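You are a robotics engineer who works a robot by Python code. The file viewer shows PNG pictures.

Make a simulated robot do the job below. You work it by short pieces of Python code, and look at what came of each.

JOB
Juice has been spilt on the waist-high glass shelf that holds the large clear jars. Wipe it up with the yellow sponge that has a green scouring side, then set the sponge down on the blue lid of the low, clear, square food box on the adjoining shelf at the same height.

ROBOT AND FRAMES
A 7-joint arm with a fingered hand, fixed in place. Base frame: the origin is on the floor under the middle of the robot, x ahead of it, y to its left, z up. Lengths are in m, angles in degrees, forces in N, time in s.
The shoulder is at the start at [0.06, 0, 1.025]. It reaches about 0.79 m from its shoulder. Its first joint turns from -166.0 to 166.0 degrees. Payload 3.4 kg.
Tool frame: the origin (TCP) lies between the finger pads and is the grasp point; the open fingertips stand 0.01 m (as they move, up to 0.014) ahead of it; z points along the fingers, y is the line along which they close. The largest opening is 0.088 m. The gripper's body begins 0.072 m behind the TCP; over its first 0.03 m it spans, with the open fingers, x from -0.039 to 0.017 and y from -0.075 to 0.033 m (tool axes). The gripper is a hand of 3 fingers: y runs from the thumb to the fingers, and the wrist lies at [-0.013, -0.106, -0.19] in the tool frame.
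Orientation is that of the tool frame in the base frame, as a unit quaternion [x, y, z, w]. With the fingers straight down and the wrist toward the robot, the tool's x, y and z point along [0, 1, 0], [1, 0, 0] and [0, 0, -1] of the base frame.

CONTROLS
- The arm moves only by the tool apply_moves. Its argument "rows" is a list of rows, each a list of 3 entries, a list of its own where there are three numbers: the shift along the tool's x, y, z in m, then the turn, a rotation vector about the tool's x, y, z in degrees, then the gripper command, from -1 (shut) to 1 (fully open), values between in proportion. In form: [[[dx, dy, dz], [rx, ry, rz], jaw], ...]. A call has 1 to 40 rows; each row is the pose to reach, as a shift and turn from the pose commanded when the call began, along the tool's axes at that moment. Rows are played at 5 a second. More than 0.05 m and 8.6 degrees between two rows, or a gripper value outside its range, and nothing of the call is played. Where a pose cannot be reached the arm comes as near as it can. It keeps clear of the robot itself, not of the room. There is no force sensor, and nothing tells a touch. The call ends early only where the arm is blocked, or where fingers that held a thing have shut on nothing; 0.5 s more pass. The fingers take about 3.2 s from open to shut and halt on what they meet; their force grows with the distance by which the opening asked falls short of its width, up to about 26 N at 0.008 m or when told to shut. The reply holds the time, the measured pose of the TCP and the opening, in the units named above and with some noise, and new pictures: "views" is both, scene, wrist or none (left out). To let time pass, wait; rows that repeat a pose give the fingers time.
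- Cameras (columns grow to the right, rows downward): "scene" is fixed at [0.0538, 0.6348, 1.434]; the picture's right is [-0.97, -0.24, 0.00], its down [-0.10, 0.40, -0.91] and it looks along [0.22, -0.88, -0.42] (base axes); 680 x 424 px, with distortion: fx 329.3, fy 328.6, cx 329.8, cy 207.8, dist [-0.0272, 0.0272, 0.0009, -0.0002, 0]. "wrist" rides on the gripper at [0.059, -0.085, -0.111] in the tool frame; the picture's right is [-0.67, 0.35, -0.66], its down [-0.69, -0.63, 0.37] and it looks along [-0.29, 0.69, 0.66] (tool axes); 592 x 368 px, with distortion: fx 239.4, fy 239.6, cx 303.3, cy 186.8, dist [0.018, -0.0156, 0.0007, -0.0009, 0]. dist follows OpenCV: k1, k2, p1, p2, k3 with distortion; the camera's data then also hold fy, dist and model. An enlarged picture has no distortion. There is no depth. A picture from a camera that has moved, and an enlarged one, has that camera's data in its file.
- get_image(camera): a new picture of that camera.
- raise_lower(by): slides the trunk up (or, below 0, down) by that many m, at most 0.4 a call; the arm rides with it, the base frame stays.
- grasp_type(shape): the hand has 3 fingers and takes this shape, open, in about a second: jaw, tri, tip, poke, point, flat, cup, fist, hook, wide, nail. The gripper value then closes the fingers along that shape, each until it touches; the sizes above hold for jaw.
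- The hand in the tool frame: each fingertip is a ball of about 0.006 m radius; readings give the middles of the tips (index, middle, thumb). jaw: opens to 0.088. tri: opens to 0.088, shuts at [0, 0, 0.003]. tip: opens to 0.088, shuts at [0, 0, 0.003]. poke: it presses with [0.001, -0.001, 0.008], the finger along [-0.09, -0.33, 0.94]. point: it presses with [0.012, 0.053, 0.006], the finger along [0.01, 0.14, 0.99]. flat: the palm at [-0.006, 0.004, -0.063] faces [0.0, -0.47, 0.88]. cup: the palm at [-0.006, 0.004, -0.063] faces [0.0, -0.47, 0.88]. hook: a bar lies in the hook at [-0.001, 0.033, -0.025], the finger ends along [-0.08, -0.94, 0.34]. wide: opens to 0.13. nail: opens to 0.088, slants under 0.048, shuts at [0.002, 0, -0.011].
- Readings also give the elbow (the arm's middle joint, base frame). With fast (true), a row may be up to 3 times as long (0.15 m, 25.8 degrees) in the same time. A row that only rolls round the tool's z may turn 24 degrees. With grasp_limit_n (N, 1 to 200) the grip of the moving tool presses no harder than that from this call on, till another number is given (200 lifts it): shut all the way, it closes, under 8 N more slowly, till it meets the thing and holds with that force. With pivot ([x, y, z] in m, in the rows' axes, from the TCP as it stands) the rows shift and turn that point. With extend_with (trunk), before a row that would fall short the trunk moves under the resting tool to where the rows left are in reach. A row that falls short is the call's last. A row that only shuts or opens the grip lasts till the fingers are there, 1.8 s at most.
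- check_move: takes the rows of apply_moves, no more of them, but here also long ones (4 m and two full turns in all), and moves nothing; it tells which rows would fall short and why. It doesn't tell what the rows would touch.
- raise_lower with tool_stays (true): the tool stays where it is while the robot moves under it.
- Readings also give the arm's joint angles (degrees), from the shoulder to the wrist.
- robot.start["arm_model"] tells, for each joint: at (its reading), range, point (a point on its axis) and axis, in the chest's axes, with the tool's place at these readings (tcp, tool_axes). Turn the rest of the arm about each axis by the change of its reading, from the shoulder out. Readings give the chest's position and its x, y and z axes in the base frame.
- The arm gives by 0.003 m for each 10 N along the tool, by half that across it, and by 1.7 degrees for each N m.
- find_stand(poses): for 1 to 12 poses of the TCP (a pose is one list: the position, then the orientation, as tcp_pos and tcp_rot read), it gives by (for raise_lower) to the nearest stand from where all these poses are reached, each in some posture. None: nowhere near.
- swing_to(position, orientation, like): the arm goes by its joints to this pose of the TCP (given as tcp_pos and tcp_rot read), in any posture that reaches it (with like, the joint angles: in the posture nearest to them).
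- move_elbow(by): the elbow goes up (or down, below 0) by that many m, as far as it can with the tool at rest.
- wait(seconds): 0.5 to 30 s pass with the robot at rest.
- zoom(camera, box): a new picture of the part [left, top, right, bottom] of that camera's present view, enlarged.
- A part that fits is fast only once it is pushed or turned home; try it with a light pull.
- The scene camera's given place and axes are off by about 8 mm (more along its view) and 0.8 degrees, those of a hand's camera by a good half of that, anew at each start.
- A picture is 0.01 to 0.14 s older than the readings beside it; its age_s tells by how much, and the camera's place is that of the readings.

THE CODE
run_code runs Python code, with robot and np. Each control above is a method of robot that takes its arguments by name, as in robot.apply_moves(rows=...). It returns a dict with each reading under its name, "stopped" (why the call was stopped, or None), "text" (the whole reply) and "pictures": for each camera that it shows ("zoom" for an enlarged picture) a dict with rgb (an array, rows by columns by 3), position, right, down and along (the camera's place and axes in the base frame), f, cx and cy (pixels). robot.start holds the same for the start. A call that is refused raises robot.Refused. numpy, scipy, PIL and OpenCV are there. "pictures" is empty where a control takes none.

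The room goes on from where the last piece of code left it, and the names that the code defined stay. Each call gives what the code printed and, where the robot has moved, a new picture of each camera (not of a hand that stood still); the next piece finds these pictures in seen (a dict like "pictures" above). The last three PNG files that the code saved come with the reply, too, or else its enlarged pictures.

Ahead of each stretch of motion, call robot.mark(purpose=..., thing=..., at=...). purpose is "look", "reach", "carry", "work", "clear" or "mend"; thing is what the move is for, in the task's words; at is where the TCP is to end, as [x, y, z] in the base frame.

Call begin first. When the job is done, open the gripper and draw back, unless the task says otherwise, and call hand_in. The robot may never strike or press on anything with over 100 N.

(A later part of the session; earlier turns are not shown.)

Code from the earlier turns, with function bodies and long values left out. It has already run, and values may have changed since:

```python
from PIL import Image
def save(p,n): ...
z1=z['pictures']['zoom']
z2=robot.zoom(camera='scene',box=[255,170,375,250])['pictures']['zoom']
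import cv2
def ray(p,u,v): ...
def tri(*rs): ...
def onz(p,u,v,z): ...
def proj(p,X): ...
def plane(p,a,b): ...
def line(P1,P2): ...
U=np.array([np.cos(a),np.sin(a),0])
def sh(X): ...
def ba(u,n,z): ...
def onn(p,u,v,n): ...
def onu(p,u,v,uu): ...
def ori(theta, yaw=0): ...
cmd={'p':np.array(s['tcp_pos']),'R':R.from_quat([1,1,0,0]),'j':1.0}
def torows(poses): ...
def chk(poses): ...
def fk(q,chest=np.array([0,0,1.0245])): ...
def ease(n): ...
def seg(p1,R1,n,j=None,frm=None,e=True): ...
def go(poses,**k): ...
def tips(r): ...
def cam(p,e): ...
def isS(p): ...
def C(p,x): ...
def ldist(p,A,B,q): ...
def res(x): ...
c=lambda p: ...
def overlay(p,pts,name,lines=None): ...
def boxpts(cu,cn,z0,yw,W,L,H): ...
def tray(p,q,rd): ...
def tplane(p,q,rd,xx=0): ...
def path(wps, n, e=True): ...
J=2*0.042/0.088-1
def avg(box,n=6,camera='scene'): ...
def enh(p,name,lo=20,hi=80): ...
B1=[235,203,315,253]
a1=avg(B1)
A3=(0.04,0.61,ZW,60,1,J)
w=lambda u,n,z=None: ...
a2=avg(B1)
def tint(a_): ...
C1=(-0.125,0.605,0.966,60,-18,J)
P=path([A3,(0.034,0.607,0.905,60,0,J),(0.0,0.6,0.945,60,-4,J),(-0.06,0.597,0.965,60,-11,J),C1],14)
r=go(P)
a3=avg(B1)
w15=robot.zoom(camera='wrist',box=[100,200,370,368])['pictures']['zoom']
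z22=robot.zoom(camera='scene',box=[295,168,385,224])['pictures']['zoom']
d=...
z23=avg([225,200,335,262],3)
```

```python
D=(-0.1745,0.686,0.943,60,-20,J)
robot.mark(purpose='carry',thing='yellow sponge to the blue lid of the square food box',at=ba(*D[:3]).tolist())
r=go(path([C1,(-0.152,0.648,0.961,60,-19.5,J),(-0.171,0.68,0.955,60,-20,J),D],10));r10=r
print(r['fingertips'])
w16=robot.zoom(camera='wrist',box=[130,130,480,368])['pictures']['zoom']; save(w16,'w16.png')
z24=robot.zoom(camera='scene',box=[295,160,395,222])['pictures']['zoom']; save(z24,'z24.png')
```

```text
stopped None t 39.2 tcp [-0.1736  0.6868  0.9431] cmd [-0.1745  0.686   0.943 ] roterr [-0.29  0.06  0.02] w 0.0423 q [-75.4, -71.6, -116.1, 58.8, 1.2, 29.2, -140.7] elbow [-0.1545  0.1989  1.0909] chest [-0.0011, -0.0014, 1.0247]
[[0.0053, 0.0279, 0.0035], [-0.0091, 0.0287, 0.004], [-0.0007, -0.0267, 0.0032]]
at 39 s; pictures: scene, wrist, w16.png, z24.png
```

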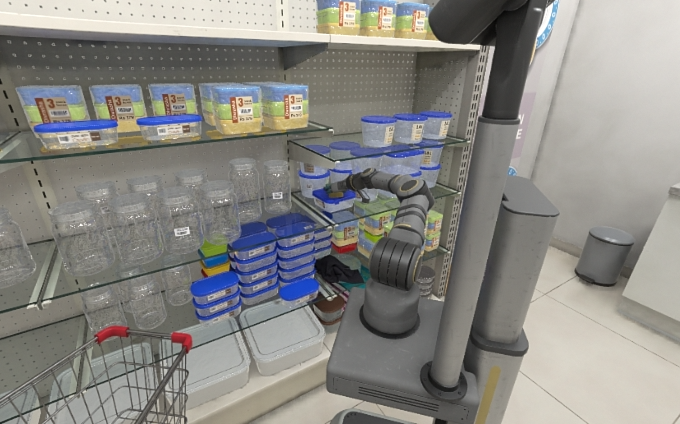

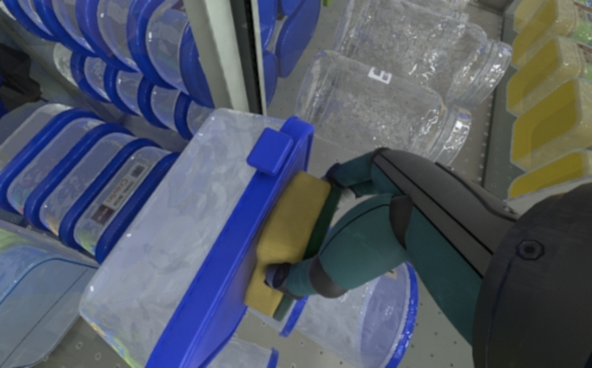

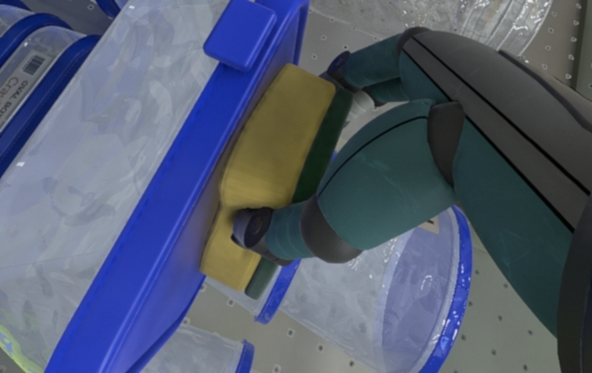

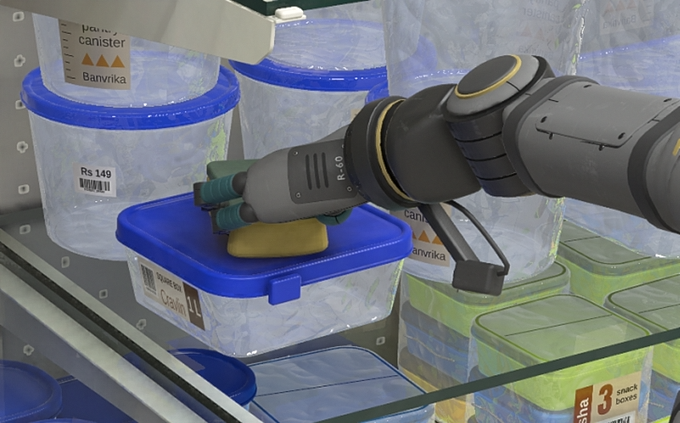

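```python
a4=avg(B1);enh(a4,'e4.png');print(tint(a4));save(a4,'a4.png')
z25=avg([0,200,240,330],2);save(z25,'z25.png')
```

```text
[array([ 47.7,  69.9, 157. ]), array([ 45.8,  71.9, 165.1]), array([ 47.5,  61.1, 124. ]), array([ 43.4,  57.9, 116.3]), array([ 45.6,  60.3, 125.8]), array([ 43.6,  56.8, 110.2])]
at 39 s; pictures: e4.png, a4.png, z25.png
```

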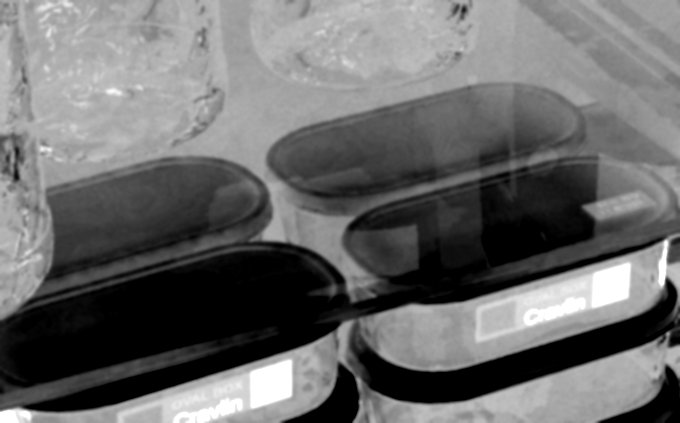

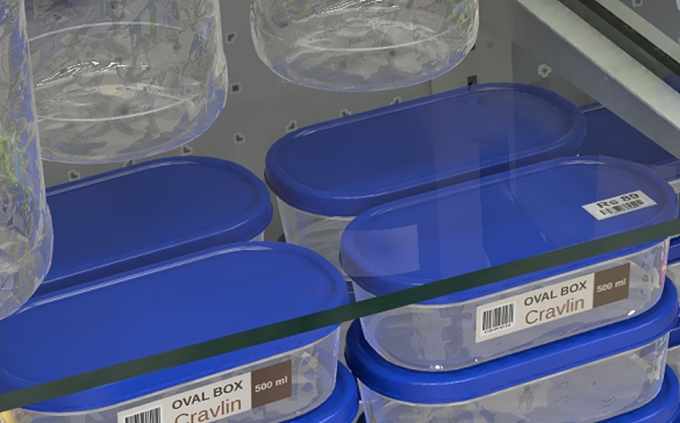

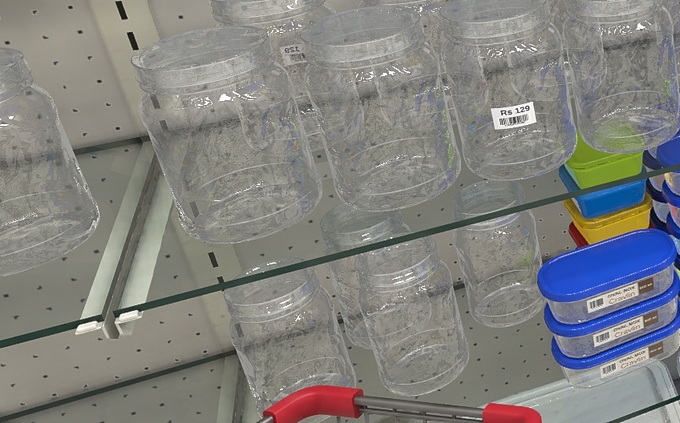

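```python
E=(-0.1,0.48,0.995,60,-20,1)
robot.mark(purpose='clear',thing='yellow sponge on the blue lid',at=ba(*E[:3]).tolist())
r=go([(cmd['p'],cmd['R'],1.0)]);print(r['fingertips'])
w16=robot.zoom(camera='wrist',box=[130,130,480,368])['pictures']['zoom']; save(w16,'w16.png')
z26=robot.zoom(camera='scene',box=[295,160,395,222])['pictures']['zoom']; save(z26,'z26.png')
```

```text
stopped None t 40.3 tcp [-0.1729  0.6879  0.9425] cmd [-0.1745  0.686   0.943 ] roterr [-0.17 -0.05  0.03] w 0.0866 q [-75.4, -71.7, -116.1, 58.7, 1.1, 29.1, -140.7] elbow [-0.1545  0.1997  1.09  ] chest [-0.0011, -0.0016, 1.0246]
[[0.0052, 0.0487, 0.0012], [-0.0083, 0.05, 0.0031], [0.0003, -0.051, 0.001]]
at 40 s; pictures: scene, wrist, w16.png, z26.png
```

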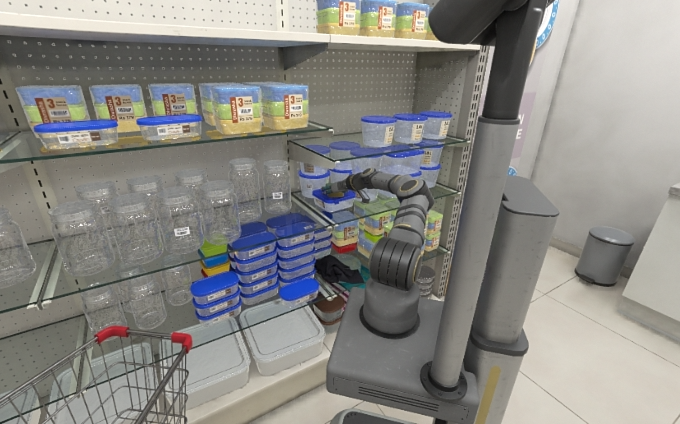

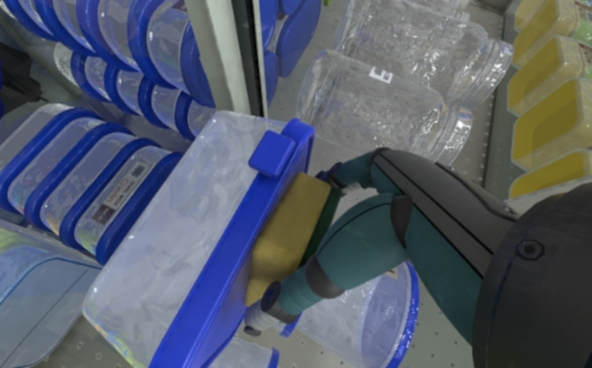

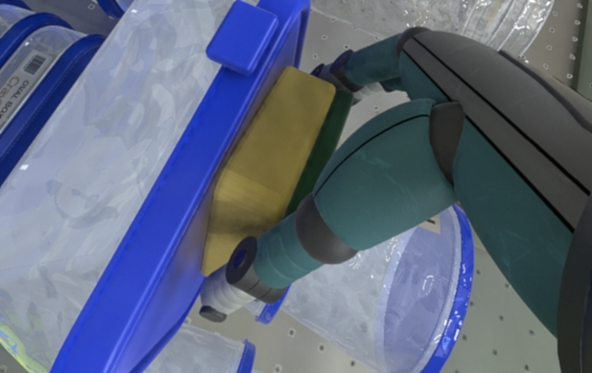

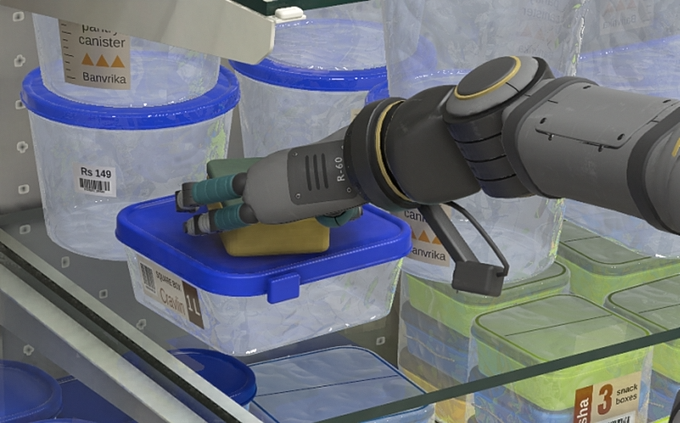

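```python
r=go(path([D[:5]+(1,),(-0.1625,0.653,0.957,60,-20,1),(-0.14,0.591,0.974,60,-20,1),E],12))
z27=avg([255,170,375,250],2);save(z27,'z27.png')
z28=avg([190,140,400,280],2);save(z28,'z28.png')
a5=avg(B1);print(tint(a5))
Image.fromarray(np.clip(np.abs(z28['f32']-z1['rgb'])*3,0,255).astype(np.uint8)).save('diff.png')
```

```text
stopped None t 42.5 tcp [-0.1175  0.5333  0.9863] cmd [-0.1    0.48   0.995] roterr [-0.17 -0.05  0.03] w 0.0865 q [-36.1, -54.5, -97.1, 112.7, 7.6, 13.5, -141.6] elbow [-0.1728  0.0492  1.1733] chest [-0.0009, 0.0001, 1.0253]
[array([ 47.9,  70.3, 159. ]), array([ 46.4,  72. , 166.2]), array([ 46.9,  61.3, 125. ]), array([ 43.4,  58.5, 117.7]), array([ 44.5,  60.9, 128.5]), array([ 43.8,  56.6, 111.9])]
at 43 s; pictures: scene, wrist, z27.png, z28.png, diff.png
```

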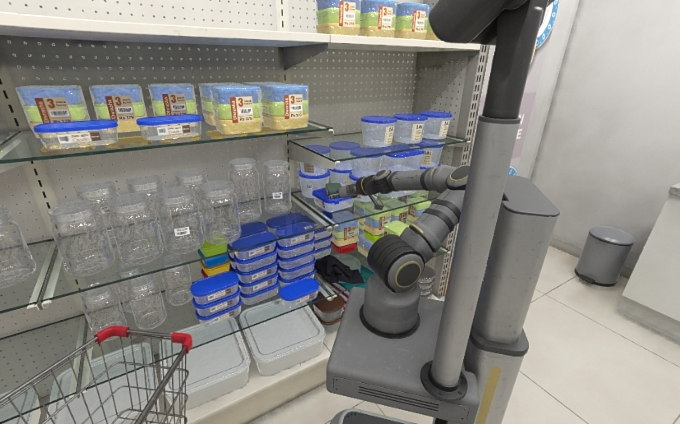

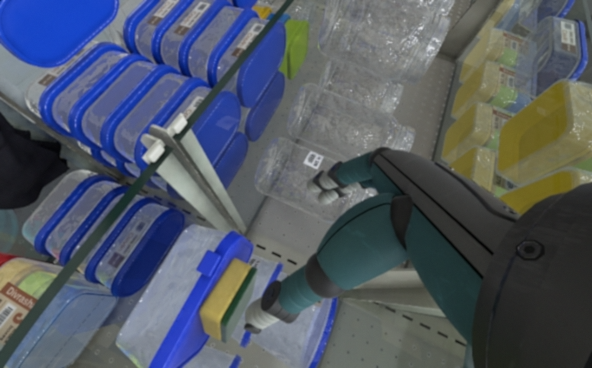

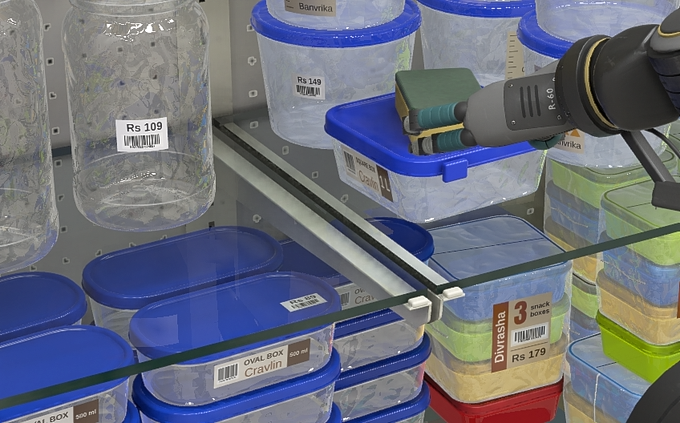

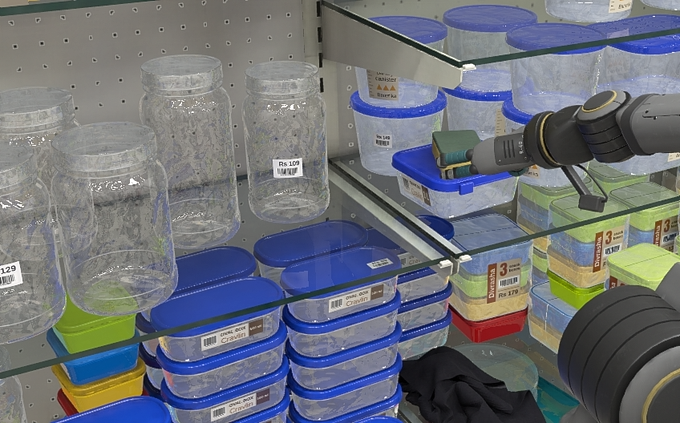

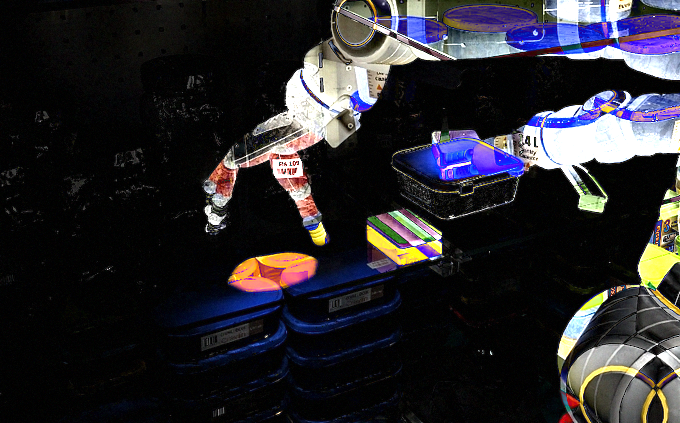

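```python
print(r['text'])
```

```text
time: 42.5
tcp_pos: [0.2819, -0.4677, 0.9863]
tcp_rot: [0.474, 0.724, -0.273, 0.419]
width: 0.0865
shape: jaw
fingertips: [[0.0052, 0.0487, 0.0012], [-0.0083, 0.05, 0.0031], [-0.0003, -0.05, 0.0008]]
joint angles: [-36.1, -54.5, -97.1, 112.7, 7.6, 13.5, -141.6]
elbow: [-0.0915, -0.1546, 1.1733]
out of reach, approached as far as the arm can: row 9 (row 9: the arm would meet the robot's body; short by 0.022 m and 0.0 degrees)
joints allow a turn about the tool's z of: [0.0, -220.0]
trunk travel left (down, up): [-0.498, 0.092]
chest position: [-0.0009, 0.0001, 1.0253]
chest axes: [[1.0, 0.0, 0.0011], [0.0, 1.0, 0.0002], [-0.0011, -0.0002, 1.0]]
at 43 s; pictures: none, as the robot has not moved
```

Request:
hand_in()

```text
Handed in.
```

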